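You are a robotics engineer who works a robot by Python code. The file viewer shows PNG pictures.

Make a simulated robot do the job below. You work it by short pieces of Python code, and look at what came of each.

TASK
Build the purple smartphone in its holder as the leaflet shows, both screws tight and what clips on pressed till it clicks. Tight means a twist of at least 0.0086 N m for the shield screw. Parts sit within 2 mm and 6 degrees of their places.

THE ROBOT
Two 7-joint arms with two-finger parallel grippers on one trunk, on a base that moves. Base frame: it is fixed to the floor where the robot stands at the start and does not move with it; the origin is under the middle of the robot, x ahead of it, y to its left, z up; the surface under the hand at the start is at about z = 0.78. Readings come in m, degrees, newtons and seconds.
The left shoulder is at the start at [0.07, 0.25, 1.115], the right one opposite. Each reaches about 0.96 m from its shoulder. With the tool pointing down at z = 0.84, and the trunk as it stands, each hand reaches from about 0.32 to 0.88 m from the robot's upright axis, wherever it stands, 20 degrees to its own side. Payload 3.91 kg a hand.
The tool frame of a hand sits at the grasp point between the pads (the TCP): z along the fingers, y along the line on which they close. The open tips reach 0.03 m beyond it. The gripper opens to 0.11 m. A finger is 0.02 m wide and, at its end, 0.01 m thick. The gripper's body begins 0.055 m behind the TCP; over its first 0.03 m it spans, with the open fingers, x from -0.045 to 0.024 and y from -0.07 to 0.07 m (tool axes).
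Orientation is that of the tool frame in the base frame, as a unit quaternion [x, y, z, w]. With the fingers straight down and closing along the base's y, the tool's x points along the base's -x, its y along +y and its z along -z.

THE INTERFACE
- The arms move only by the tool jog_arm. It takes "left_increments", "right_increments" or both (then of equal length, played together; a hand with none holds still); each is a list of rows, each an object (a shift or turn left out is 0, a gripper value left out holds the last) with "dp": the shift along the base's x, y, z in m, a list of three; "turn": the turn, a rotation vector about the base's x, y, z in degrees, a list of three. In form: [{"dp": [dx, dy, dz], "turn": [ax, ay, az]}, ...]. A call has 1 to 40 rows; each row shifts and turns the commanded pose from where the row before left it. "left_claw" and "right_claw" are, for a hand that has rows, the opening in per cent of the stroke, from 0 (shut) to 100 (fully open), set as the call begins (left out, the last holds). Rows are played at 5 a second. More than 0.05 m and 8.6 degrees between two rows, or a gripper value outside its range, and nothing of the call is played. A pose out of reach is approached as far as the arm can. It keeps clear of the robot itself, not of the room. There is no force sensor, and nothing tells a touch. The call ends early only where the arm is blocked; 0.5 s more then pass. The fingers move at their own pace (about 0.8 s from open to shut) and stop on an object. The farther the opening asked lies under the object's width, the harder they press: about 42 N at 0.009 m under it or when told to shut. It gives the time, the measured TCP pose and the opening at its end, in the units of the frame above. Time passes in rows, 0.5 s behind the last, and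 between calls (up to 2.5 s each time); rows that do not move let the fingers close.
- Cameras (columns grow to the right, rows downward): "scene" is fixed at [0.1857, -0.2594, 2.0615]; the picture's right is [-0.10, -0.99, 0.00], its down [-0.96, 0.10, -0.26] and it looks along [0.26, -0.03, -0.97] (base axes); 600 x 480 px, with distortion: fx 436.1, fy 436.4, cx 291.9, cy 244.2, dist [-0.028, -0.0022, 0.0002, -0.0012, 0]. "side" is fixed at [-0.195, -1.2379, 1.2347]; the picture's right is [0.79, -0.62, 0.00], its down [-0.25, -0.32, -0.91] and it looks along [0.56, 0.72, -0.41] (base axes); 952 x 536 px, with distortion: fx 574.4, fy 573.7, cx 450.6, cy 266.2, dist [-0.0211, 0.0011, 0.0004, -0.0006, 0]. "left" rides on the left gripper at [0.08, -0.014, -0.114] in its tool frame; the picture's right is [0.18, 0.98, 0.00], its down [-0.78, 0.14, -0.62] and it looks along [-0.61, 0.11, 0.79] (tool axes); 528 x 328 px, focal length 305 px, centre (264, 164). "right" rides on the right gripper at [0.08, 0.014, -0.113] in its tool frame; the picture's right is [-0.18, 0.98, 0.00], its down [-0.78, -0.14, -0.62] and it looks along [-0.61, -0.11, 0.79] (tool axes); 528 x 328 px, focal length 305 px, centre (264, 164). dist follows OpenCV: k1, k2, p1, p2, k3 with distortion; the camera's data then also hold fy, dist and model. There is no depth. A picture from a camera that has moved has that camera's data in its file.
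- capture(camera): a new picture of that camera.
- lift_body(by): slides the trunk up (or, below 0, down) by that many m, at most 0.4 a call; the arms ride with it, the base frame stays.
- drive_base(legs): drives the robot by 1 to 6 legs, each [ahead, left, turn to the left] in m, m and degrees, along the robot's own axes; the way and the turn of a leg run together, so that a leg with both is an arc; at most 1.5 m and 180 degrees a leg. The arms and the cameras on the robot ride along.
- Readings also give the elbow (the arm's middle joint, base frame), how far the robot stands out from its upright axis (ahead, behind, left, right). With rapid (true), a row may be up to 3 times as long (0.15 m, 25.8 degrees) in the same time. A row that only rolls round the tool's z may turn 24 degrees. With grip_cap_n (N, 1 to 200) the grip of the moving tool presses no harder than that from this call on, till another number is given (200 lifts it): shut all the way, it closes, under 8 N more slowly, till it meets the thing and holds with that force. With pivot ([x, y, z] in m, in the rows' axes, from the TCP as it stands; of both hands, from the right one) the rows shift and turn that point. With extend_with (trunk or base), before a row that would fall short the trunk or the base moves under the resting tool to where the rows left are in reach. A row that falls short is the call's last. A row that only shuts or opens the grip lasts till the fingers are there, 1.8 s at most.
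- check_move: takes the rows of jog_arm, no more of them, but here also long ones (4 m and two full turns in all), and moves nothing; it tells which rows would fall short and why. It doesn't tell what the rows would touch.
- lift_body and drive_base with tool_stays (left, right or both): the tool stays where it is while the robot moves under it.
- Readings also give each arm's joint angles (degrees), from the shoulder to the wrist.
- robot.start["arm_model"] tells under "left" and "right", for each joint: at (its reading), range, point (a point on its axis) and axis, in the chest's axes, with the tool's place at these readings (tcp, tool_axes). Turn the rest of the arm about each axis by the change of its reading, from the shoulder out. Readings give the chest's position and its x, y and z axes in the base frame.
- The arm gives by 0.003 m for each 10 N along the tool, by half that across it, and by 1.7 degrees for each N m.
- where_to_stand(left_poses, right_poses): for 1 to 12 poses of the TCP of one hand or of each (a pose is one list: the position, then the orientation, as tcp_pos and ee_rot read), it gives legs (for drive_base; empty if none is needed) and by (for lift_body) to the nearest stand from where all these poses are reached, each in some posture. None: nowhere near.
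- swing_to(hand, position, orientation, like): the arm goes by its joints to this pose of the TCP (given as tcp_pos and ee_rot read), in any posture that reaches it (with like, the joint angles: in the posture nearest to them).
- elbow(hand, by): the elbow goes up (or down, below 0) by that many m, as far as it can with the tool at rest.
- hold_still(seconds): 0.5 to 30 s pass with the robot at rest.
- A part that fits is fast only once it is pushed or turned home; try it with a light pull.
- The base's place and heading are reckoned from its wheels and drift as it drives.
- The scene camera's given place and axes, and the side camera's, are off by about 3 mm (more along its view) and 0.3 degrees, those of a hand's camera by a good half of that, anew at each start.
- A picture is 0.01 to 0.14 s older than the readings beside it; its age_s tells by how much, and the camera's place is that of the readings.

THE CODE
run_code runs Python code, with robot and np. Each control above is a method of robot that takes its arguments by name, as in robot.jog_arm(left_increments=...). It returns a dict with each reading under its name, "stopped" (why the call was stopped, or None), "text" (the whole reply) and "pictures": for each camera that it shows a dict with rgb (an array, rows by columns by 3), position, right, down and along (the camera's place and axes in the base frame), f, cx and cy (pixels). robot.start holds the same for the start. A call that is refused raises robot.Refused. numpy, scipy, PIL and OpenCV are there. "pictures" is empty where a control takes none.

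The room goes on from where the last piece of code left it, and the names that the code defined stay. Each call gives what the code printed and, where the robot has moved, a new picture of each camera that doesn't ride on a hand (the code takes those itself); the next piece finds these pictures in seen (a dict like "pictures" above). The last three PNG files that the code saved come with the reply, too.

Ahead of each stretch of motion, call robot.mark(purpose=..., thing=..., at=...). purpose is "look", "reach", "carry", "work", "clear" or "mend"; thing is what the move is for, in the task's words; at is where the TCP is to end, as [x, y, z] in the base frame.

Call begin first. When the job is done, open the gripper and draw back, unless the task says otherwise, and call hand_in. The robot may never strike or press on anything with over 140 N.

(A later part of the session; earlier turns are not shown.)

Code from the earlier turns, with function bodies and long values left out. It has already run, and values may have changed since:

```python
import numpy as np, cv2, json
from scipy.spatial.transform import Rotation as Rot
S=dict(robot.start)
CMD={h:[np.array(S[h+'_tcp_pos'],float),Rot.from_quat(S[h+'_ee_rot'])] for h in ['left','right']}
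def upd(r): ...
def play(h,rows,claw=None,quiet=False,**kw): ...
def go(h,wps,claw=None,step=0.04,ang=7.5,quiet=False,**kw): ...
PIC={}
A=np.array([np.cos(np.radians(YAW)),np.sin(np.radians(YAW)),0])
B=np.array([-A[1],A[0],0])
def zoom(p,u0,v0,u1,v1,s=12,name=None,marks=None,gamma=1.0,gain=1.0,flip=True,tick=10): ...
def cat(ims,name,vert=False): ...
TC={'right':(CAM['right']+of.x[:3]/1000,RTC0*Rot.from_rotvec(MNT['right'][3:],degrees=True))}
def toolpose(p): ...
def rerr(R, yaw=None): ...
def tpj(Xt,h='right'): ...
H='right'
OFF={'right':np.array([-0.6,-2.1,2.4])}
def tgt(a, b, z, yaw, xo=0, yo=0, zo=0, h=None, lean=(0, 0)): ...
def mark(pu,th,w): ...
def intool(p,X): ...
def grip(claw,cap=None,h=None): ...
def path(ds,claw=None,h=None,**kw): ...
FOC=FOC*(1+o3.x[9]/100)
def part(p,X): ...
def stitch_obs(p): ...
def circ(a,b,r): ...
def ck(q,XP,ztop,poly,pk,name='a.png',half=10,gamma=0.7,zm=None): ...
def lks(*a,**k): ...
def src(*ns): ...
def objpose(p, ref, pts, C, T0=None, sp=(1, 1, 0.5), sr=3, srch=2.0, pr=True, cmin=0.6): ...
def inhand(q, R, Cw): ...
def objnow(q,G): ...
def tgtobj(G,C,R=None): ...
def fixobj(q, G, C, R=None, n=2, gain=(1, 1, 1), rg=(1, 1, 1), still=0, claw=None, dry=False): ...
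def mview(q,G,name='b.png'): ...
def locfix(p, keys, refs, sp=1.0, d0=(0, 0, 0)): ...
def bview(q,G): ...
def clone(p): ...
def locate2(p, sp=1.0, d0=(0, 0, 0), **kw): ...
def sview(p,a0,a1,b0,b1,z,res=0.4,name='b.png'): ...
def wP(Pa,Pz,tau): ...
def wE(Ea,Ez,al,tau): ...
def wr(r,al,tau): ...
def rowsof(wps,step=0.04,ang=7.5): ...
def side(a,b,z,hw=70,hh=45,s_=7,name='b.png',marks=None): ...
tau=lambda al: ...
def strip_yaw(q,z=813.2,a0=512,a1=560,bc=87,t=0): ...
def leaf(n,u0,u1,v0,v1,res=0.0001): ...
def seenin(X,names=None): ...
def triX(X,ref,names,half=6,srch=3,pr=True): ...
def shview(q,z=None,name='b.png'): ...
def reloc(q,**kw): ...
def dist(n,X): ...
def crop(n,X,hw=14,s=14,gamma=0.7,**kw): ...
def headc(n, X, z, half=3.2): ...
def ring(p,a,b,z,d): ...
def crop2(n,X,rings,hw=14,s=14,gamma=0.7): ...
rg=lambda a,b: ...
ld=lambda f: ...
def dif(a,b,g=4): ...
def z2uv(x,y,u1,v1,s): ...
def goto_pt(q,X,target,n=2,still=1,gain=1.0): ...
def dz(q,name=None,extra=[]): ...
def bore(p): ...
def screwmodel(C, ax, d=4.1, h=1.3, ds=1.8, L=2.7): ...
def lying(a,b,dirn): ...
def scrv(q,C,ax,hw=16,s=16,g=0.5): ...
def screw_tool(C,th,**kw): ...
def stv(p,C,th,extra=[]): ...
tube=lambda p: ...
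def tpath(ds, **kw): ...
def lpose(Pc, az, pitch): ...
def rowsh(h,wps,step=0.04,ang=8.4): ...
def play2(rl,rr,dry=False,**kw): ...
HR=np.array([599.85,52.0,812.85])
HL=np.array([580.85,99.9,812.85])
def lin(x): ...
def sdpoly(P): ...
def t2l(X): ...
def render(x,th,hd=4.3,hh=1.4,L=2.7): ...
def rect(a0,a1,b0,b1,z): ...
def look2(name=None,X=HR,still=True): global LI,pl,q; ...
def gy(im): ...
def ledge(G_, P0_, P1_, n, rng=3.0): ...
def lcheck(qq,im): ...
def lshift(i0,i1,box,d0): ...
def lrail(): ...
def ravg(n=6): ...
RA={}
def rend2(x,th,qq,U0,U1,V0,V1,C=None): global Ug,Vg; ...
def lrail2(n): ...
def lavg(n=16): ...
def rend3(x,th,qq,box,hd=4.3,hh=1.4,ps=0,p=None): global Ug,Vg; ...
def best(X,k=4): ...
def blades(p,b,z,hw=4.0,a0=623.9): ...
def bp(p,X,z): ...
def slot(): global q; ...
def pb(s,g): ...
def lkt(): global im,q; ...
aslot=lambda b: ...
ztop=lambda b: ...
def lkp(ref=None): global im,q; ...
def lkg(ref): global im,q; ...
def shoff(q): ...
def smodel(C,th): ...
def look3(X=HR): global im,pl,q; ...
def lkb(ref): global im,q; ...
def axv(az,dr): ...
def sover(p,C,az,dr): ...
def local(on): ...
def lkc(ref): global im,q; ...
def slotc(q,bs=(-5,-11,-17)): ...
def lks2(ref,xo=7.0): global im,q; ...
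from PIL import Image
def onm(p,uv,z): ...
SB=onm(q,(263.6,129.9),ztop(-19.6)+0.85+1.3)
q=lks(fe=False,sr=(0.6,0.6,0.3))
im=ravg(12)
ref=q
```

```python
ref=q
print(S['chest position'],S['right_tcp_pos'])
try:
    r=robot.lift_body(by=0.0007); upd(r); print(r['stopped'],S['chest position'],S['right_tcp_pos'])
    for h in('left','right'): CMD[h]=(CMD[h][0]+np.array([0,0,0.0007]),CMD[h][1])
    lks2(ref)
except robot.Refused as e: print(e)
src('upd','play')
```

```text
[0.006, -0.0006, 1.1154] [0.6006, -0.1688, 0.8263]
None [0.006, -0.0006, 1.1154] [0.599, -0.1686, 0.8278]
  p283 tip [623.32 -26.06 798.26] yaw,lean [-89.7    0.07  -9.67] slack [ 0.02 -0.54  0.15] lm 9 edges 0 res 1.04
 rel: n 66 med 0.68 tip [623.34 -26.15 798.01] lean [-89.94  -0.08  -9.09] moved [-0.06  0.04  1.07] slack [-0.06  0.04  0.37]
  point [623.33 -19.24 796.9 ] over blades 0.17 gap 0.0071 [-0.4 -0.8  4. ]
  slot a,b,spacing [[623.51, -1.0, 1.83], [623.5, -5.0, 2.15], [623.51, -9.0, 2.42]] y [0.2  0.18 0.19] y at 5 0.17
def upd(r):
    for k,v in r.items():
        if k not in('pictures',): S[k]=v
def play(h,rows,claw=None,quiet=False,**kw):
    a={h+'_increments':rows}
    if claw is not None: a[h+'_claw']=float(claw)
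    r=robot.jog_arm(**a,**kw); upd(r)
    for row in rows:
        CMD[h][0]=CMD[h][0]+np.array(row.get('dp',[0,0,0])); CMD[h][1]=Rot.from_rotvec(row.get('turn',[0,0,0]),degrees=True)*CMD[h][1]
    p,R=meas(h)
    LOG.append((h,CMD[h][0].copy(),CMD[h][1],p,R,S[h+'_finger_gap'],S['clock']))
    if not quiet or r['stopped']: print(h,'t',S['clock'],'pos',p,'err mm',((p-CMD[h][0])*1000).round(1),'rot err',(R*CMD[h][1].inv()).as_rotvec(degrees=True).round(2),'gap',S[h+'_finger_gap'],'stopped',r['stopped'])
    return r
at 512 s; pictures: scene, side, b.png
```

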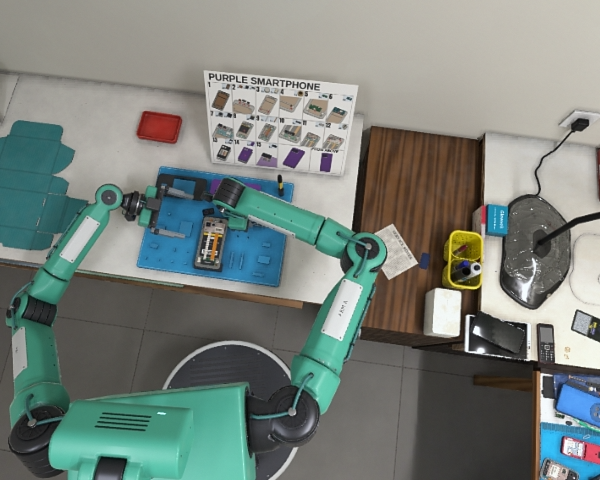

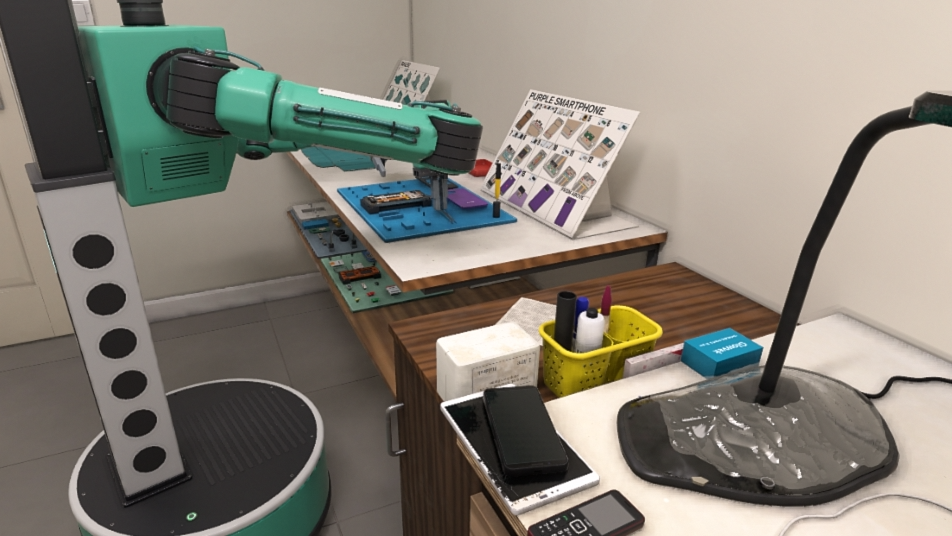

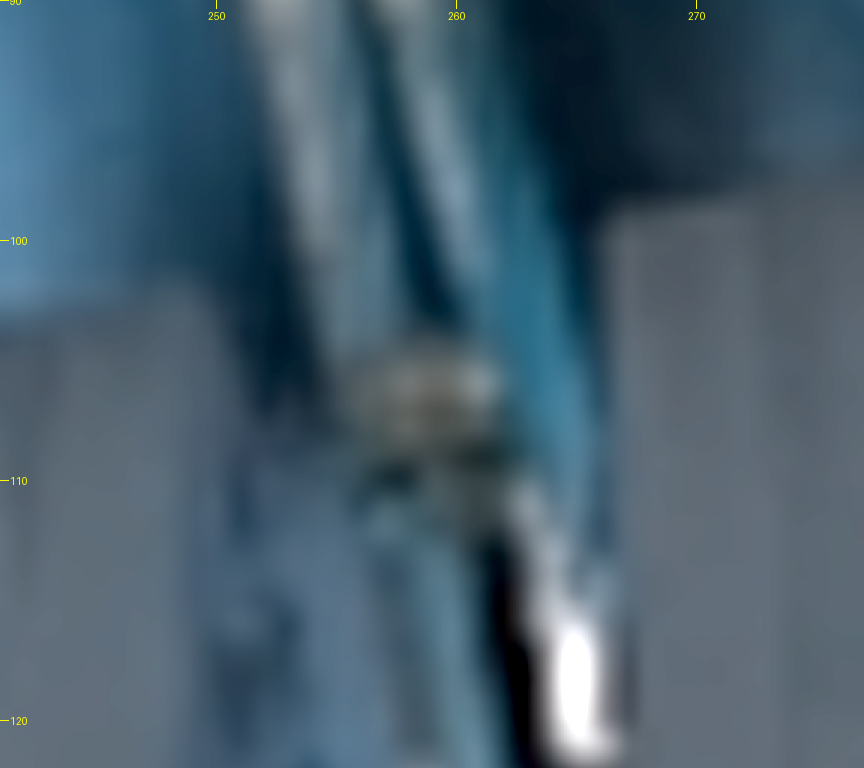

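```python
ref=q
R0=CMD[H][1]; R1=tgt(623.4,-19.4,797,-90,lean=(0,-10.5))[1]
play(H,[{'dp':[0,0,0],'turn':(R1*R0.inv()).as_rotvec(degrees=True).tolist()},{'dp':[0,0,0]}],None,True)
lks2(ref,xo=8.0)
SB=onm(q,(259.0,106.5),ztop(-19.5)+0.85+0.65); print(SB,intool(q,SB), intool(q,[623.5,-19.5,ztop(-19.5)+1.5]))
```

```text
Traceback (most recent call last):
  File "code395", line 3, in <module>
    play(H,[{'dp':[0,0,0],'turn':(R1*R0.inv()).as_rotvec(degrees=True).tolist()},{'dp':[0,0,0]}],None,True)
    ~~~~^^^^^^^^^^^^^^^^^^^^^^^^^^^^^^^^^^^^^^^^^^^^^^^^^^^^^^^^^^^^^^^^^^^^^^^^^^^^^^^^^^^^^^^^^^^^^^^^^^^
  File "code5", line 10, in play
    r=robot.jog_arm(**a,**kw); upd(r)
Refused: row 1 steps farther than a row can; nothing moved
at 512 s; pictures: scene, side
```

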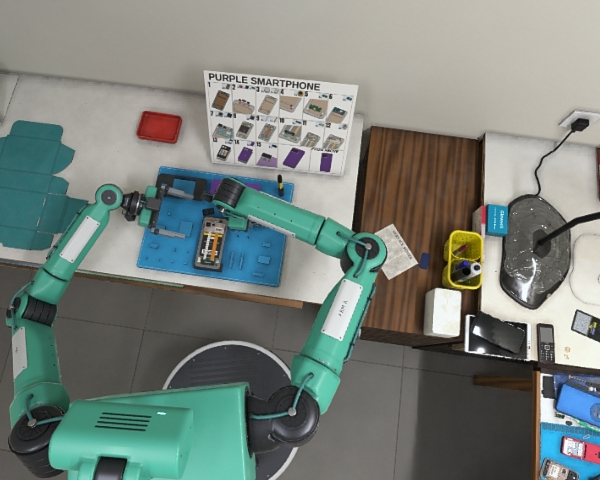

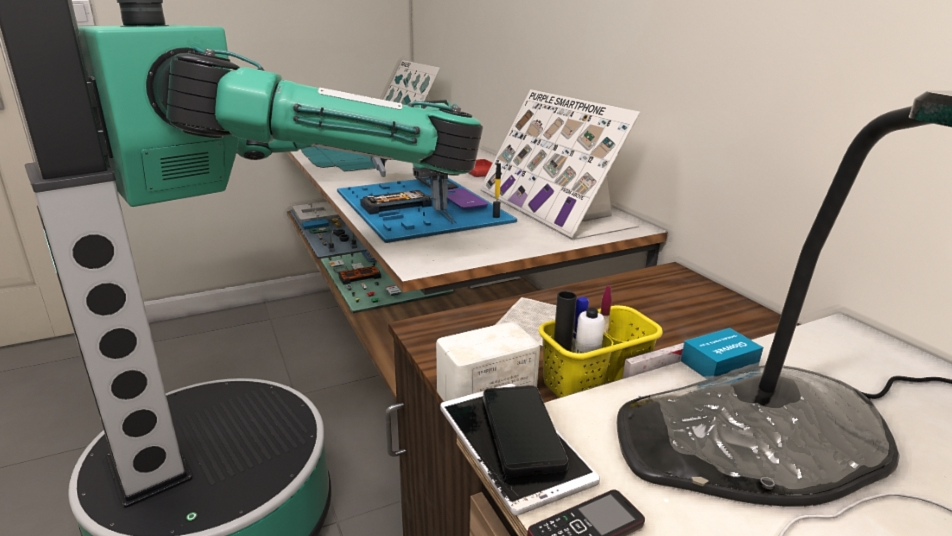

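```python
R0=Rot.from_quat([0,1,0,0])
print(rerr(tgt(623.4,-19.4,797,-90,lean=(0,-8.3))[1]),rerr(CMD[H][1]),(tgt(623.4,-19.4,797,-90,lean=(0,-8.3))[1]*CMD[H][1].inv()).magnitude())
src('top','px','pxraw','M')
import linecache
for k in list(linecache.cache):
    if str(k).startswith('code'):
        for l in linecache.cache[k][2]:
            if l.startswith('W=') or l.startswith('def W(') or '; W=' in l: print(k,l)
```

```text
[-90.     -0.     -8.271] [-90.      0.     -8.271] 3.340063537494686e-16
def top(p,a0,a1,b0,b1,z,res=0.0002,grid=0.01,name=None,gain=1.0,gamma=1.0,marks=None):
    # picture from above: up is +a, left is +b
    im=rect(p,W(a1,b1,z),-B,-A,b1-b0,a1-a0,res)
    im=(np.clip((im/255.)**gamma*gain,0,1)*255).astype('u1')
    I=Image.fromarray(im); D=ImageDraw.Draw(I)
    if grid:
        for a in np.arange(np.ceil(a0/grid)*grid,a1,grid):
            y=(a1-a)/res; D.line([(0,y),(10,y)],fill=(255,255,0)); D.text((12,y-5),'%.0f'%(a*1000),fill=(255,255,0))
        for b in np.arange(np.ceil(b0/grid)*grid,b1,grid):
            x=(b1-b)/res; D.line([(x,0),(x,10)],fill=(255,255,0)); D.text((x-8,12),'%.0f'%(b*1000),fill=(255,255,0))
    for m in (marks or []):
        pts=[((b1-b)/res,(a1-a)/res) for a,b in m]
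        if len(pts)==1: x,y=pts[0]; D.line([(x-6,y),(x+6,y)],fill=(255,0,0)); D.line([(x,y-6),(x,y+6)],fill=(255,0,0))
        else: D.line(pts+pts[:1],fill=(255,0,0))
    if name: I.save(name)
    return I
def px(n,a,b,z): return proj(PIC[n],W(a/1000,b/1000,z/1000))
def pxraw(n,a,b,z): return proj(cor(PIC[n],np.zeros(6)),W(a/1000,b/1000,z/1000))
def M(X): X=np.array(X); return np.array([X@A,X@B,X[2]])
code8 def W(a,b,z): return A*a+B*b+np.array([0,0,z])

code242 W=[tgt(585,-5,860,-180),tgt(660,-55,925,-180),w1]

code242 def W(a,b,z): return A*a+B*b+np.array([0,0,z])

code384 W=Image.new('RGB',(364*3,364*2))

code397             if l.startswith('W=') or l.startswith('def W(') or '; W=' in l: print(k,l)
at 512 s; pictures: none, as the robot has not moved
```

```python
def W(a,b,z): return A*a+B*b+np.array([0,0,z])
ref=q
Rn=tgt(623.4,-19.4,797,-90,lean=(0,-10.5))[1]
play(H,[{'dp':[0,0,0],'turn':(Rn*CMD[H][1].inv()).as_rotvec(degrees=True).tolist()},{'dp':[0,0,0]}],None,True)
lks2(ref,xo=8.0)
SB=onm(q,(259.0,106.5),ztop(-19.5)+0.85+0.65); print(SB,intool(q,SB), intool(q,[623.5,-19.5,ztop(-19.5)+1.5]))
```

```text
Traceback (most recent call last):
  File "code398", line 4, in <module>
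    play(H,[{'dp':[0,0,0],'turn':(Rn*CMD[H][1].inv()).as_rotvec(degrees=True).tolist()},{'dp':[0,0,0]}],None,True)
    ~~~~^^^^^^^^^^^^^^^^^^^^^^^^^^^^^^^^^^^^^^^^^^^^^^^^^^^^^^^^^^^^^^^^^^^^^^^^^^^^^^^^^^^^^^^^^^^^^^^^^^^^^^^^^^
  File "code5", line 12, in play
    CMD[h][0]=CMD[h][0]+np.array(row.get('dp',[0,0,0])); CMD[h][1]=Rot.from_rotvec(row.get('turn',[0,0,0]),degrees=True)*CMD[h][1]
    ~~~~~~^^^
TypeError: 'tuple' object does not support item assignment
at 512 s; pictures: scene, side
```

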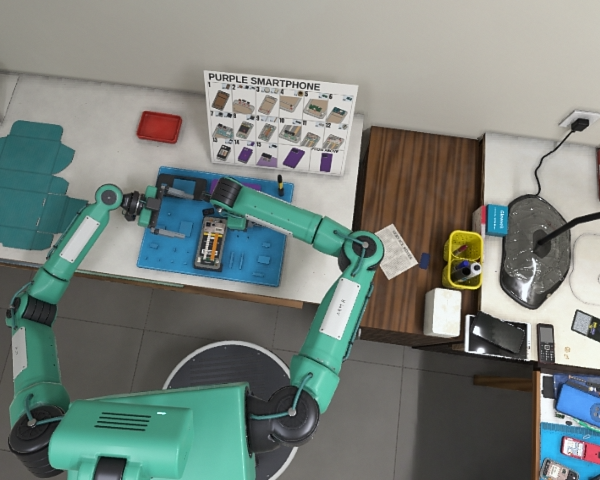

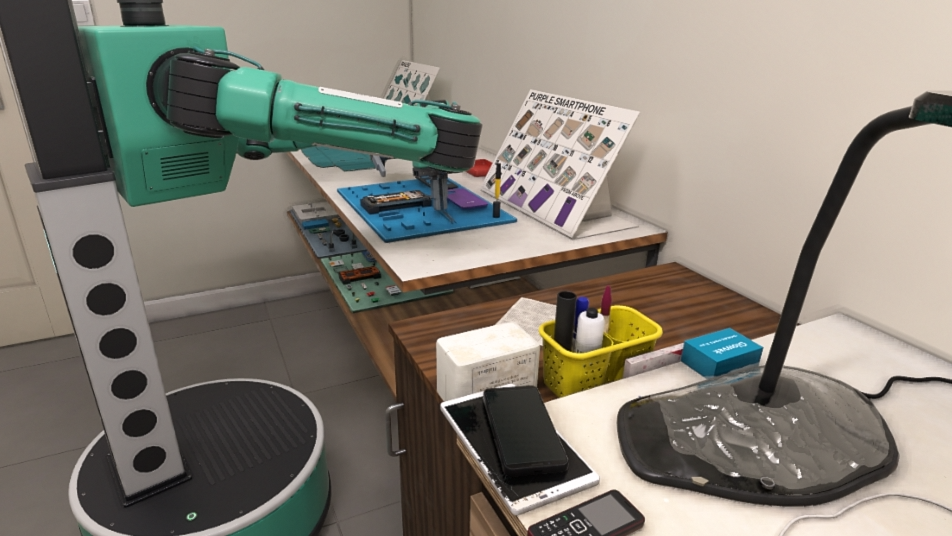

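```python
CMD['left']=[CMD['left'][0],CMD['left'][1]]; CMD[H]=[CMD[H][0],Rn]
lks2(ref,xo=8.0)
SB=onm(q,(259.0,106.5),ztop(-19.5)+0.85+0.65); print(SB,intool(q,SB), intool(q,[623.5,-19.5,ztop(-19.5)+1.5]))
```

```text
p284 tip [623.44 -27.59 798.79] yaw,lean [-89.86  -0.08 -11.16] slack [ 0.14 -0.93  0.5 ] lm 9 edges 0 res 0.56
 rel: n 71 med 1.47 tip [623.52 -27.53 798.84] lean [-90.01  -0.27 -11.25] moved [ 0.18 -1.38  0.84] slack [ 0.18 -0.25  0.65]
  point [623.52 -19.69 797.27] over blades 0.51 gap 0.0071 [1.6 0.3 5.7]
  slot a,b,spacing [[623.55, -1.0, 1.87], [623.53, -5.0, 2.15], [623.51, -9.0, 2.48]] y [ 0.03  0.01 -0.01] y at 5 -0.08
[623.4761 -20.2057 798.244 ] [ 7.3035 -0.0471 29.1477] [ 7.9955 -0.0233 29.009 ]
at 513 s; pictures: scene, side, b.png
```

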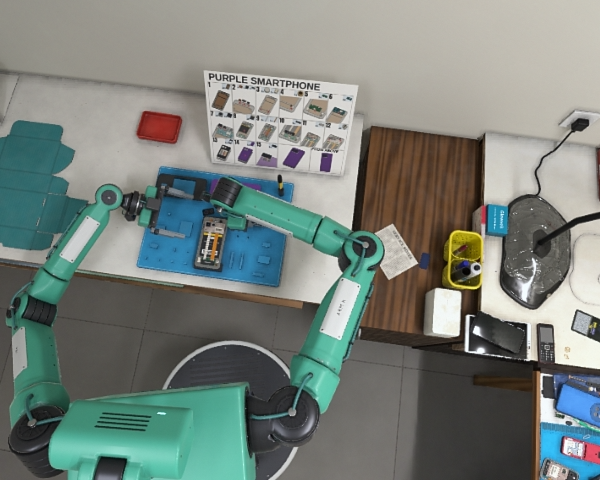

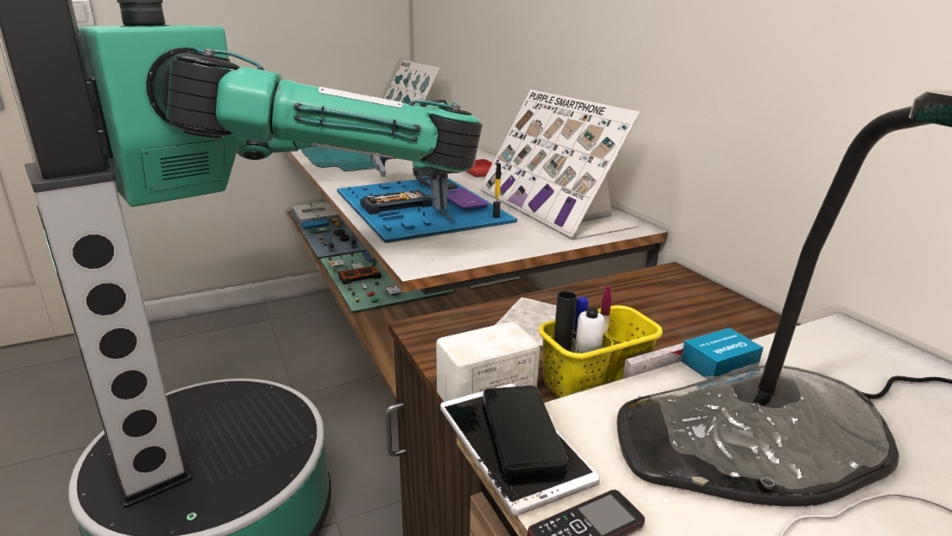

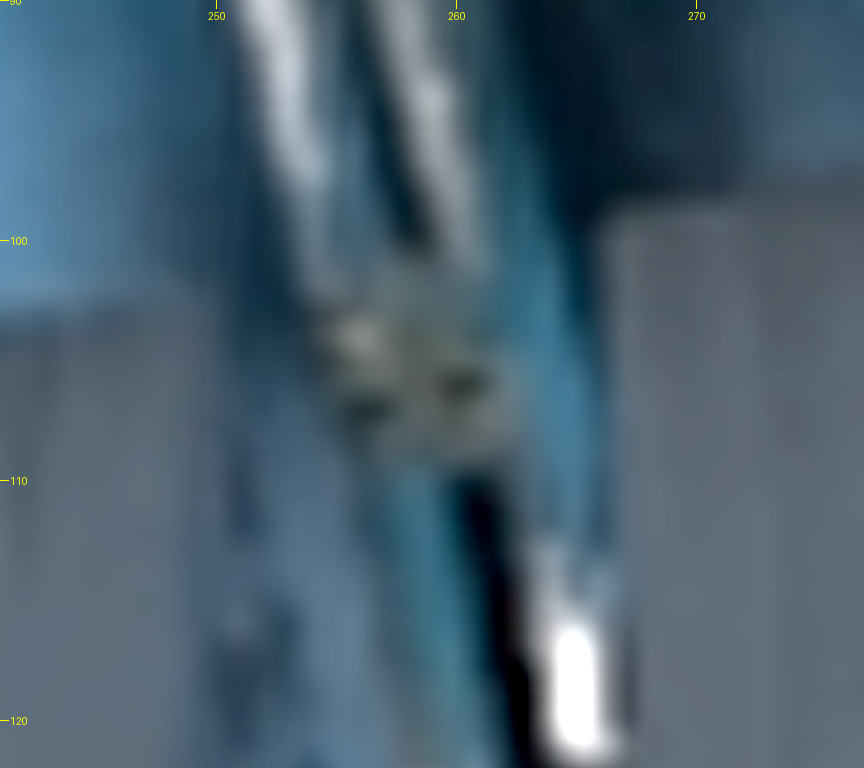

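```python
ref=q
path([(0,0,-0.35),(0,0,-0.35),(0,0,0)])
lks2(ref,xo=8.0)
```

```text
p285 tip [623.38 -27.66 797.76] yaw,lean [-89.97  -0.23 -11.08] slack [ 0.08 -1.    0.16] lm 8 edges 0 res 0.5
 rel: n 81 med 0.7 tip [623.41 -27.5  797.9 ] lean [-89.99  -0.25 -11.21] moved [-0.11  0.03 -0.95] slack [-0.11  0.03 -0.25]
  point [623.4  -19.66 796.33] over blades -0.42 gap 0.0071 [1.9 0.5 3.3]
  slot a,b,spacing [[623.53, -1.0, 1.87], [623.51, -5.0, 2.16], [623.5, -9.0, 2.49]] y [0.13 0.11 0.09] y at 5 0.02
at 514 s; pictures: scene, side, b.png
```

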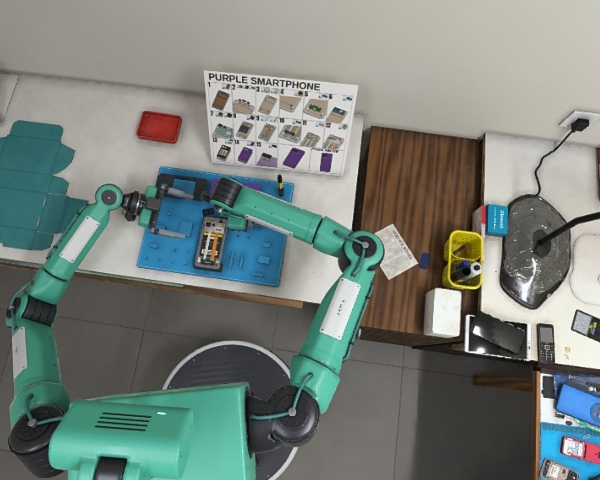

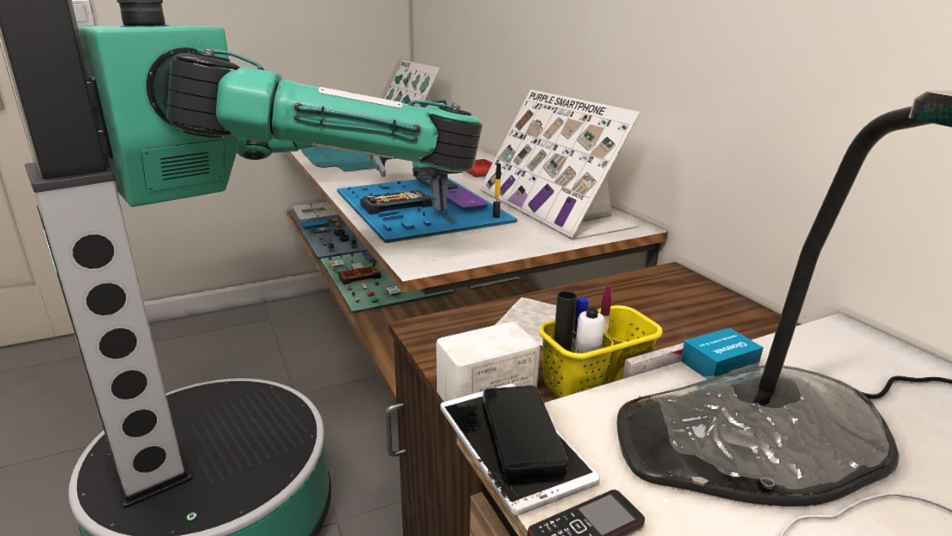

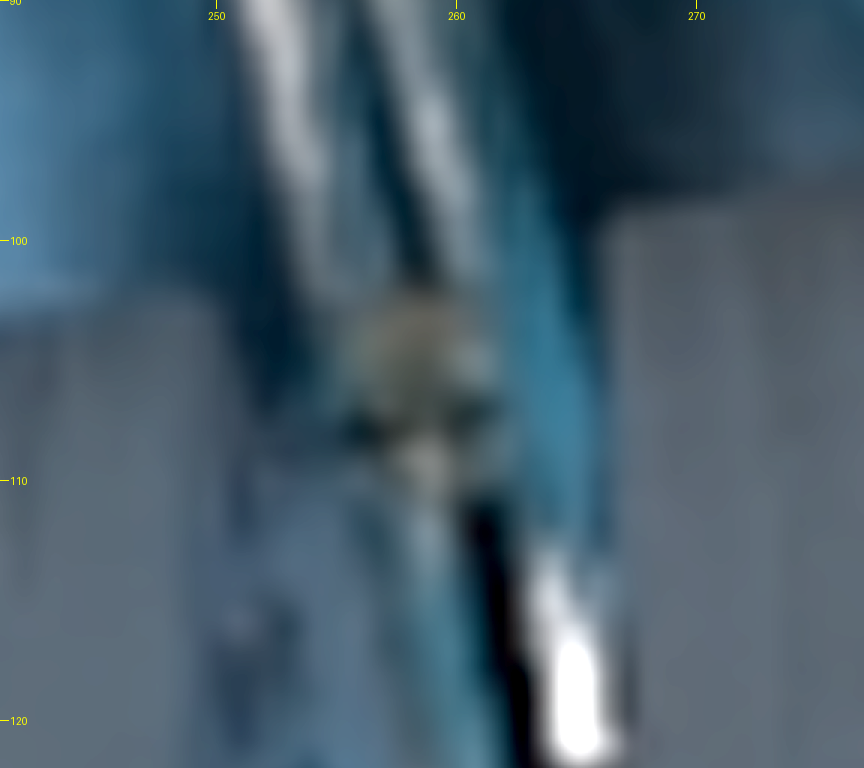

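```python
ref=q; PRE=q; imPRE=im
grip(3.4,2)
lks2(ref,xo=8.0)
```

```text
gap 0.0041 t 514.6
  p286 tip [623.28 -27.66 797.8 ] yaw,lean [-89.99  -0.3  -11.04] slack [-0.02 -1.    0.2 ] lm 8 edges 0 res 0.62
 rel: n 73 med 0.55 tip [623.33 -27.52 797.92] lean [-90.01  -0.36 -11.27] moved [-0.08 -0.02  0.02] slack [-0.08 -0.02  0.02]
  point [623.32 -19.67 796.34] over blades -0.41 gap 0.0041 [1.8 0.4 3.4]
  slot a,b,spacing [[623.55, -1.0, 1.75], [623.54, -5.0, 2.05], [623.56, -9.0, 2.27]] y [0.22 0.22 0.24] y at 5 0.26
at 515 s; pictures: scene, side, b.png
```

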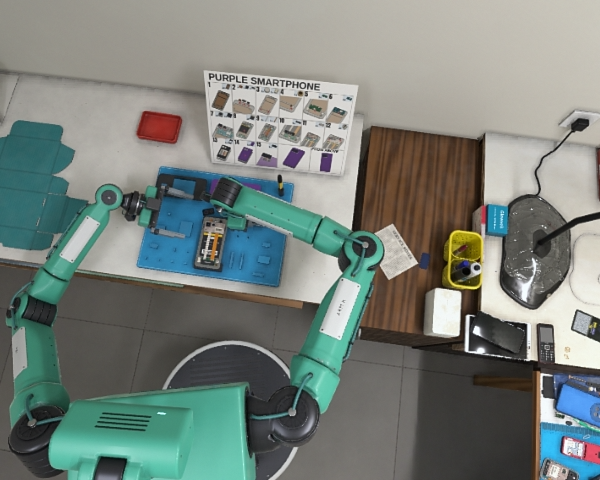

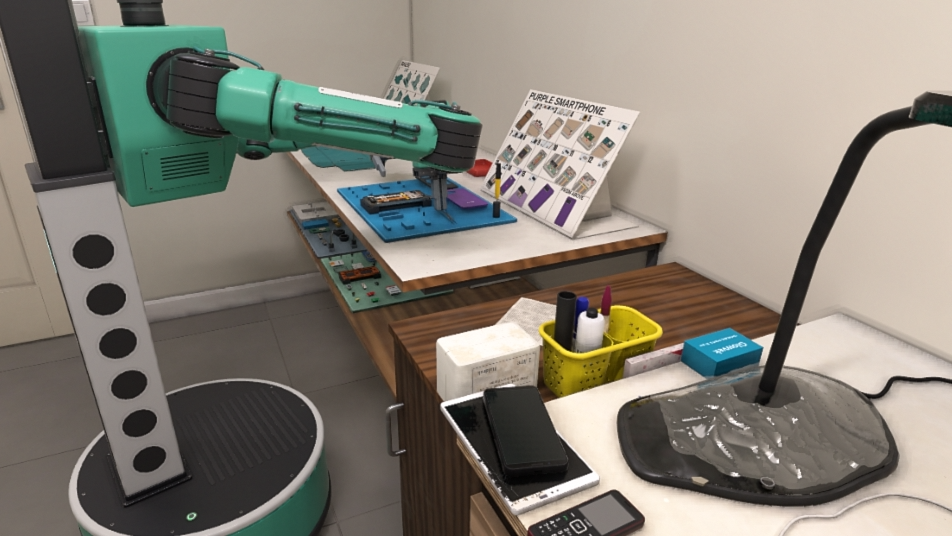

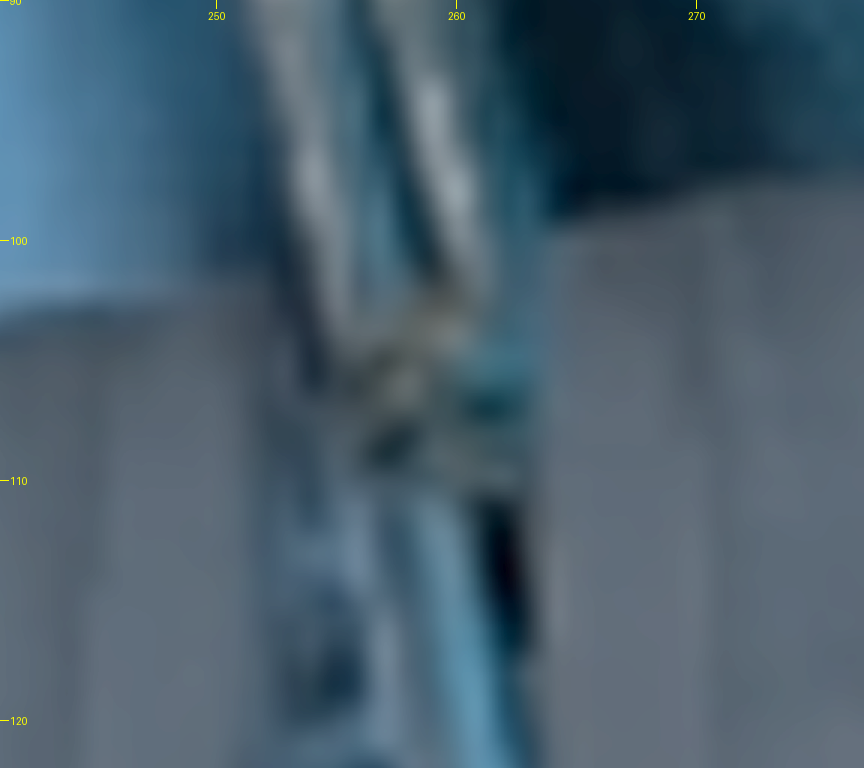

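```python
ref=q; GR=q; imGR=im
path([(0,0,0.7),(0,0,1.2),(0,0,1.6),(0,0,0)])
lks2(ref,xo=8.0)
cat([zoom(i_,247,94,271,118,s=15,flip=False,gamma=0.8,gain=1.5) for i_ in (imPRE,imGR,im)],'a.png');
```

```text
p287 tip [623.05 -27.18 801.61] yaw,lean [-89.65  -0.09 -12.17] slack [-0.25 -0.52  0.52] lm 9 edges 0 res 1.75
 rel: n 73 med 1.37 tip [623.12 -27.37 801.18] lean [-90.01  -0.35 -11.24] moved [-0.21  0.15  3.27] slack [-0.21  0.15 -0.23]
  point [623.11 -19.53 799.61] over blades 2.87 gap 0.0041 [0.2 0.3 4.1]
  slot a,b,spacing [[623.51, -1.0, 1.83], [623.49, -5.0, 2.15], [623.48, -9.0, 2.46]] y [0.42 0.39 0.38] y at 5 0.32
at 517 s; pictures: scene, side, b.png, a.png
```

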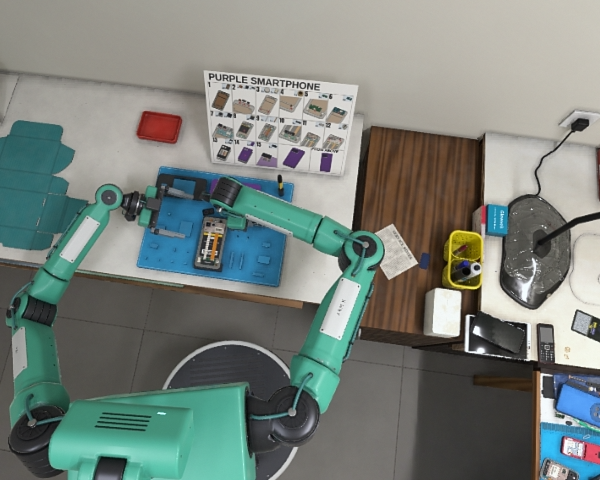

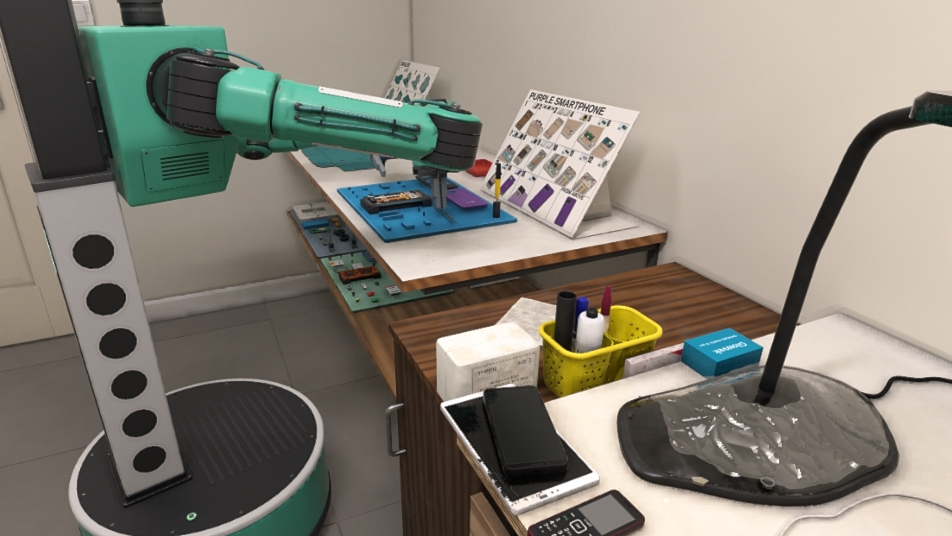

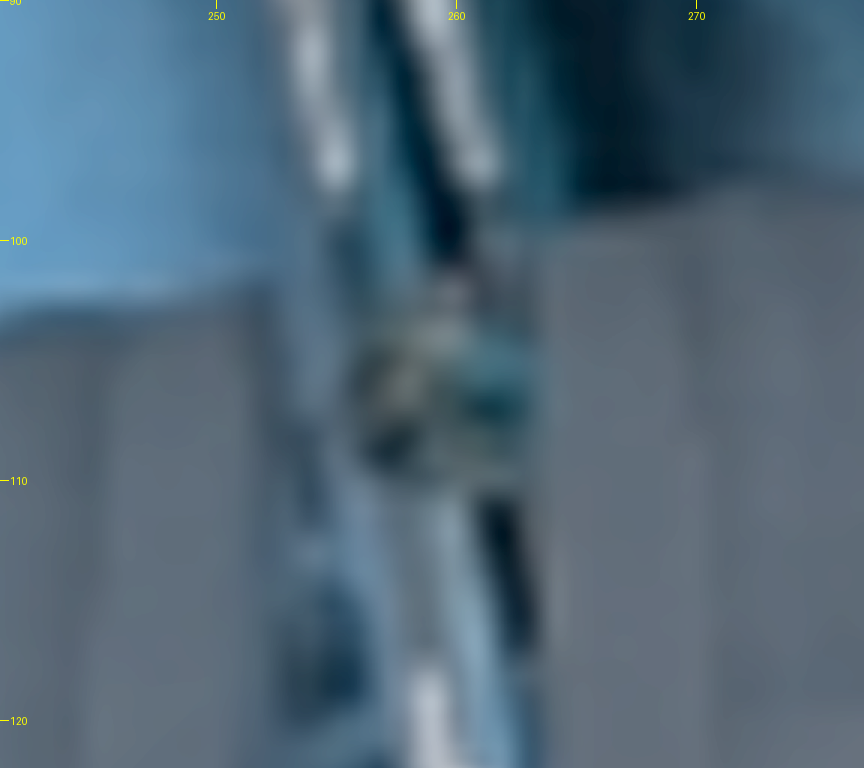

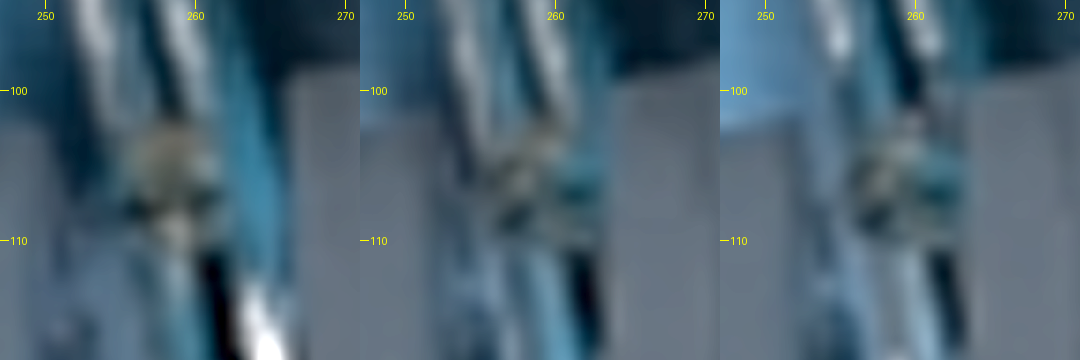

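```python
im=ravg(40); RA[q['name']]=im
def tmodel(Ct,tx,ty):
    ax=np.array([np.tan(np.radians(tx)),np.tan(np.radians(ty)),1.0])
    return [tpj(r_) for r_ in screwmodel(Ct,ax,4.1,1.3,1.6,2.8)]
def tray(uv,z):
    t,R=TC['right']; v=R.apply([(uv[0]-264)/FOC,(uv[1]-164)/FOC,1.]); o=t*1000; return o+v*(z-o[2])/v[2]
Ct=tray((259.4,106.3),28.1); print(Ct)
r1=cat([zoom(i_,249,96,270,116,s=17,flip=False,gamma=0.8,gain=1.5) for i_ in (PIC['p252']['rgb'],PIC['p253']['rgb'],RA['p255'])],'a.png')
r2=cat([zoom(im,249,96,270,116,s=17,flip=False,gamma=0.8,gain=1.5,marks=m) for m in (None,tmodel(Ct,8,0),tmodel(Ct,8,13))],'a.png')
cat([r1,r2],'a.png',True);
```

```text
[ 7.9067  0.2922 28.1   ]
at 517 s; pictures: a.png
```

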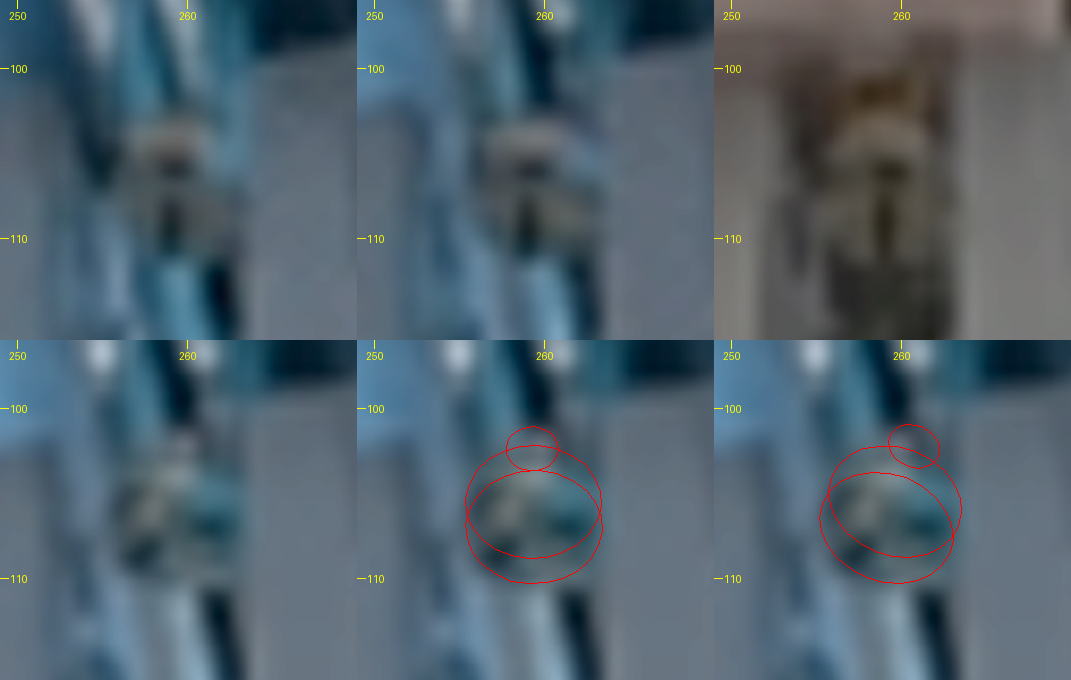

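```python
for i in range(236,288):
    p=PIC['p%d'%i]; x,R=toolpose(p); c=p['cmd'][0]*1000
    print(i,'cmd',c.round(2),'seen',(x*1000).round(2),'diff',(x*1000-c).round(2),'read-cmd',(np.array(p['tcp'])*1000-c).round(1),rerr(p['cmd'][1]).round(1))
print(S['text'])
```

```text
236 cmd [ 594.86 -189.12  830.43] seen [ 594.62 -190.7   833.42] diff [-0.24 -1.58  2.99] read-cmd [-1.5 -1.   2.3] [-90.    0.   -8.3]
237 cmd [ 596.28 -186.83  827.59] seen [ 596.04 -188.4   830.82] diff [-0.24 -1.58  3.23] read-cmd [-1.2 -0.1  1.9] [-90.    0.   -8.3]
238 cmd [ 597.92 -180.24  826.85] seen [ 598.46 -181.26  830.32] diff [ 0.53 -1.01  3.47] read-cmd [-0.2 -0.4  3.4] [-90.    0.   -8.3]
239 cmd [ 595.7  -187.62  826.85] seen [ 596.57 -188.76  830.42] diff [ 0.88 -1.14  3.57] read-cmd [ 1.6 -0.6  3.4] [-90.    0.   -8.3]
240 cmd [ 595.7  -187.62  825.85] seen [ 596.46 -188.69  829.56] diff [ 0.76 -1.07  3.71] read-cmd [ 0.7 -0.2  2.8] [-90.    0.   -8.3]
241 cmd [ 595.7  -187.62  824.85] seen [ 596.46 -188.72  829.06] diff [ 0.76 -1.1   4.21] read-cmd [ 0.7 -0.2  3.3] [-90.    0.   -8.3]
242 cmd [ 595.7  -187.62  824.15] seen [ 596.45 -188.73  829.02] diff [ 0.75 -1.1   4.87] read-cmd [ 0.7 -0.2  4. ] [-90.    0.   -8.3]
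243 cmd [ 598.1  -177.4   824.95] seen [ 598.22 -178.82  828.9 ] diff [ 0.12 -1.42  3.95] read-cmd [-0.6 -0.5  3.8] [-90.    0.   -8.3]
244 cmd [ 599.59 -172.21  824.47] seen [ 600.04 -173.54  828.21] diff [ 0.45 -1.34  3.74] read-cmd [0.2 0.1 3.2] [-90.    0.   -8.3]
245 cmd [ 600.91 -166.64  822.74] seen [ 601.24 -168.52  826.09] diff [ 0.33 -1.88  3.35] read-cmd [ 0.2 -0.6  3.1] [-90.    0.   -8.3]
246 cmd [ 600.91 -166.64  822.74] seen [ 601.22 -168.54  826.1 ] diff [ 0.31 -1.9   3.36] read-cmd [ 0.1 -0.6  3.1] [-90.    0.   -8.3]
247 cmd [ 600.91 -166.64  825.94] seen [ 602.02 -168.43  829.33] diff [ 1.11 -1.78  3.39] read-cmd [ 0.5 -1.7  2.2] [-90.    0.   -8.3]
248 cmd [ 600.52 -166.55  822.64] seen [ 600.94 -168.32  826.01] diff [ 0.42 -1.77  3.37] read-cmd [ 0.5 -0.2  2.3] [-90.    0.   -8.3]
249 cmd [ 600.52 -166.55  823.94] seen [ 600.85 -168.31  827.03] diff [ 0.33 -1.76  3.09] read-cmd [-1.4 -0.6  2.5] [-90.    0.   -8.3]
250 cmd [ 600.62 -166.16  824.24] seen [ 601.96 -167.43  827.04] diff [ 1.35 -1.27  2.8 ] read-cmd [1.6 0.9 2.4] [-90.    0.   -8.3]
251 cmd [ 600.08 -166.03  824.49] seen [ 600.9  -167.33  827.07] diff [ 0.81 -1.3   2.59] read-cmd [-0.3  0.2  2. ] [-90.    0.   -8.3]
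252 cmd [ 600.08 -166.03  824.49] seen [ 600.78 -167.23  827.19] diff [ 0.7 -1.2  2.7] read-cmd [-0.4  0.3  2.1] [-90.    0.   -8.3]
253 cmd [ 600.08 -166.03  827.69] seen [ 600.53 -168.02  831.04] diff [ 0.45 -1.99  3.35] read-cmd [-0.3 -2.7  2.8] [-90.    0.   -8.3]
254 cmd [593.81 -95.41 846.14] seen [593.9  -96.34 849.95] diff [ 0.09 -0.93  3.81] read-cmd [-0.   0.1  2.8] [-86.   -0.   -4.5]
255 cmd [594.15 -96.78 842.39] seen [594.65 -97.64 846.37] diff [ 0.5  -0.86  3.98] read-cmd [0.4 0.1 2.6] [-86.   -0.   -4.5]
256 cmd [593.91 -96.72 840.99] seen [594.28 -97.97 845.  ] diff [ 0.37 -1.25  4.01] read-cmd [ 0.5 -0.8  4.2] [-86.   -0.   -4.5]
257 cmd [594.15 -96.16 840.44] seen [594.52 -97.02 844.06] diff [ 0.37 -0.87  3.62] read-cmd [0.4 0.1 4.3] [-86.   -0.   -4.5]
258 cmd [594.15 -96.16 839.74] seen [594.52 -97.06 844.02] diff [ 0.37 -0.9   4.28] read-cmd [0.4 0.1 5. ] [-86.   -0.   -4.5]
259 cmd [594.15 -96.16 839.74] seen [594.49 -96.82 843.17] diff [ 0.35 -0.66  3.43] read-cmd [-0.9  0.4  3.7] [-86.   -0.   -4.5]
260 cmd [ 549.61 -161.02  829.92] seen [ 549.03 -161.68  834.34] diff [-0.58 -0.66  4.42] read-cmd [-1.5 -1.4  3.1] [-180.   -0.   -0.]
261 cmd [ 549.8  -161.5   822.33] seen [ 549.67 -162.18  826.67] diff [-0.13 -0.68  4.34] read-cmd [-0.6 -0.4  3.2] [-180.   -0.   -0.]
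262 cmd [ 549.8  -161.5   822.33] seen [ 549.35 -162.99  827.82] diff [-0.45 -1.49  5.49] read-cmd [ 0.2 -1.9  5. ] [-180.   -0.   -0.]
263 cmd [ 549.8  -161.5   827.83] seen [ 549.97 -161.94  831.87] diff [ 0.17 -0.44  4.03] read-cmd [ 0.7 -0.4  4.3] [-180.   -0.   -0.]
264 cmd [ 549.8  -161.5   831.83] seen [ 549.8  -162.04  836.14] diff [-0.01 -0.54  4.3 ] read-cmd [ 1.6 -1.3  2.9] [-180.   -0.   -0.]
265 cmd [ 549.8  -161.5   831.83] seen [ 549.69 -162.03  836.18] diff [-0.11 -0.53  4.34] read-cmd [ 1.5 -1.3  2.9] [-180.   -0.   -0.]
266 cmd [ 555.99 -164.77  829.96] seen [ 557.66 -166.31  833.41] diff [ 1.68 -1.54  3.45] read-cmd [0.6 0.6 3.7] [-83.1   0.   -7. ]
267 cmd [ 555.99 -164.77  825.01] seen [ 557.36 -166.56  828.52] diff [ 1.37 -1.79  3.51] read-cmd [ 0.6 -0.   4.7] [-83.1   0.   -7. ]
268 cmd [ 555.99 -164.77  825.01] seen [ 557.8  -166.64  828.78] diff [ 1.82 -1.87  3.77] read-cmd [ 0.9 -0.2  4.7] [-83.1   0.   -7. ]
269 cmd [ 555.99 -164.77  830.51] seen [ 557.57 -166.28  833.55] diff [ 1.59 -1.51  3.04] read-cmd [1.2 0.5 4. ] [-83.1   0.   -7. ]
270 cmd [ 597.43 -175.89  827.56] seen [ 598.14 -176.36  831.53] diff [ 0.72 -0.47  3.97] read-cmd [0.5 0.6 3.1] [-90.5   0.   -3.4]
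271 cmd [ 597.62 -175.94  824.16] seen [ 598.12 -176.59  828.31] diff [ 0.49 -0.65  4.15] read-cmd [-0.2  0.4  3.6] [-90.5   0.   -3.4]
272 cmd [ 599.37 -169.26  823.32] seen [ 600.21 -171.11  827.45] diff [ 0.84 -1.85  4.13] read-cmd [-0.3 -0.7  3.6] [-90.5   0.   -3.4]
273 cmd [ 599.07 -168.99  823.47] seen [ 599.24 -170.07  827.45] diff [ 0.16 -1.09  3.98] read-cmd [0.5 1.  3.6] [-90.5   0.   -3.4]
274 cmd [ 599.07 -168.99  823.47] seen [ 599.24 -170.07  827.45] diff [ 0.17 -1.08  3.98] read-cmd [0.5 1.  3.6] [-90.5   0.   -3.4]
275 cmd [ 599.66 -169.13  823.47] seen [ 600.23 -170.13  827.53] diff [ 0.57 -1.    4.06] read-cmd [0.7 0.1 4.1] [-90.5   0.   -3.4]
276 cmd [ 599.66 -169.13  823.47] seen [ 600.18 -170.12  827.55] diff [ 0.53 -0.99  4.08] read-cmd [0.7 0.1 4.1] [-90.5   0.   -3.4]
277 cmd [ 604.17 -150.73  824.15] seen [ 604.39 -152.88  828.01] diff [ 0.21 -2.14  3.85] read-cmd [ 0.2 -1.   3.9] [-90.5   0.   -3.4]
278 cmd [ 602.74 -156.56  825.05] seen [ 603.44 -158.84  828.21] diff [ 0.7  -2.28  3.15] read-cmd [ 0.6 -0.3  3.6] [-90.5   0.   -3.4]
279 cmd [ 599.52 -168.88  824.33] seen [ 600.39 -170.67  828.51] diff [ 0.86 -1.79  4.17] read-cmd [ 0.3 -0.2  4.7] [-90.    0.   -8.3]
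280 cmd [ 599.62 -168.08  823.11] seen [ 600.43 -169.59  827.47] diff [ 0.81 -1.51  4.35] read-cmd [ 0.6 -0.5  4.5] [-90.    0.   -8.3]
281 cmd [ 599.62 -168.08  822.89] seen [ 600.36 -169.6   826.51] diff [ 0.74 -1.52  3.61] read-cmd [ 1.  -0.8  3.4] [-90.    0.   -8.3]
282 cmd [ 599.62 -168.08  823.09] seen [ 600.34 -169.54  826.56] diff [ 0.72 -1.47  3.46] read-cmd [ 1.  -0.7  3.2] [-90.    0.   -8.3]
283 cmd [ 599.62 -168.08  823.79] seen [ 600.29 -169.47  827.63] diff [ 0.67 -1.39  3.83] read-cmd [-0.6 -0.6  4. ] [-90.    0.   -8.3]
284 cmd [ 599.62 -168.08  823.79] seen [ 600.5  -169.78  828.26] diff [ 0.88 -1.71  4.46] read-cmd [ 1.6 -0.1  5.7] [-90.   -0.  -10.4]
285 cmd [ 599.62 -168.08  823.09] seen [ 600.38 -169.74  827.32] diff [ 0.77 -1.67  4.22] read-cmd [ 2.  -0.   3.3] [-90.   -0.  -10.4]
286 cmd [ 599.62 -168.08  823.09] seen [ 600.36 -169.72  827.33] diff [ 0.75 -1.65  4.24] read-cmd [ 1.9 -0.   3.4] [-90.   -0.  -10.4]
287 cmd [ 599.62 -168.08  826.59] seen [ 600.19 -169.54  830.6 ] diff [ 0.57 -1.47  4.  ] read-cmd [0.3 0.3 4.1] [-90.   -0.  -10.4]
clock: 516.6
left_tcp_pos: [0.6232, 0.0268, 0.8637]
left_ee_rot: [0.662, 0.52, -0.426, 0.331]
left_finger_gap: 0.1102
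left_joint angles: [52.5, 26.8, -53.8, 80.0, 114.0, -70.8, -70.3]
left_elbow: [0.3629, 0.4145, 0.9053]
right_tcp_pos: [0.5999, -0.1678, 0.8307]
right_ee_rot: [0.783, 0.615, -0.074, 0.055]
right_finger_gap: 0.0041
right_joint angles: [76.5, 32.6, -85.4, 93.9, -104.2, 98.2, -15.2]
right_elbow: [0.41, -0.4476, 1.0355]
trunk travel left (down, up): [-0.551, 0.389]
robot x, y, heading: [-0.0026, -0.0034, -0.0]
stands out: [0.723, 0.29, 0.504, 0.522]
chest position: [0.0061, -0.0006, 1.1154]
chest axes: [[1.0, 0.0, -0.0044], [0.0, 1.0, 0.0001], [0.0044, -0.0001, 1.0]]
at 517 s; pictures: none, as the robot has not moved
```

```python
zc=intool(GR,[623.5,-19.5,ztop(-19.5)+1.5])[2]; XH=tray((259.3,106.3),zc); XH[1]=0.15
XTIP=XH+3.45*np.array([np.sin(np.radians(7.4)),0.02,np.cos(np.radians(7.4))]); print(XH,XTIP)
local(False)
OFF[H]=np.array([0.0,-0.85,4.1])
wB=tgt(HL[0],HL[1],817.0,-160,xo=XTIP[0],yo=XTIP[1],zo=XTIP[2]-30,lean=(-7.25,-2.55))
w1=(CMD[H][0]+np.array([0,0,0.018]),CMD[H][1])
w2=tgt(612,15,828,-110,xo=XTIP[0],zo=XTIP[2]-30,lean=(-3,-8))
w3=tgt(585,88,828,-155,xo=XTIP[0],zo=XTIP[2]-30,lean=(-7,-3))
w4=tgt(HL[0],HL[1],823.0,-160,xo=XTIP[0],yo=XTIP[1],zo=XTIP[2]-30,lean=(-7.25,-2.55))
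mark('carry','second shield screw',wB)
go(H,[w1+(0.008,),w2+(0.015,),w3+(0.015,),w4+(0.008,),wB+(0.003,),wB],ang=6)
q=lks(); print(part(q,XTIP).round(2),shoff(q))
pl=lavg(8); im=ravg(12); RA[q['name']]=im
Image.fromarray(pl['rgb'][::-1,::-1]).resize((1056,656),Image.LANCZOS).save('a.png')
zoom(im,235,80,285,125,s=18,flip=False,gamma=0.8,gain=1.3,marks=[ring(q,*HL[:2],812.85,1.6),tpj(XH)],name='b.png')
print(HL,HR)
```

```text
[ 7.9154  0.15   28.1009] [ 8.3597  0.219  31.5222]
right t 521.0 pos [ 0.5838 -0.0416  0.8494] err mm [-0.3 -0.6  4.1] rot err [ 0.18  0.36 -0.24] gap 0.0041 stopped None
  p288 tip [573.22  97.23 820.98] yaw,lean [-159.9    -7.73   -2.47] slack [ 0.04 -0.11  1.35] lm 10 edges 33 res 0.25
[580.86  99.8  818.29] [ 0.27 -0.39]
[580.85  99.9  812.85] [599.85  52.   812.85]
at 522 s; pictures: scene, side, a.png, b.png
```

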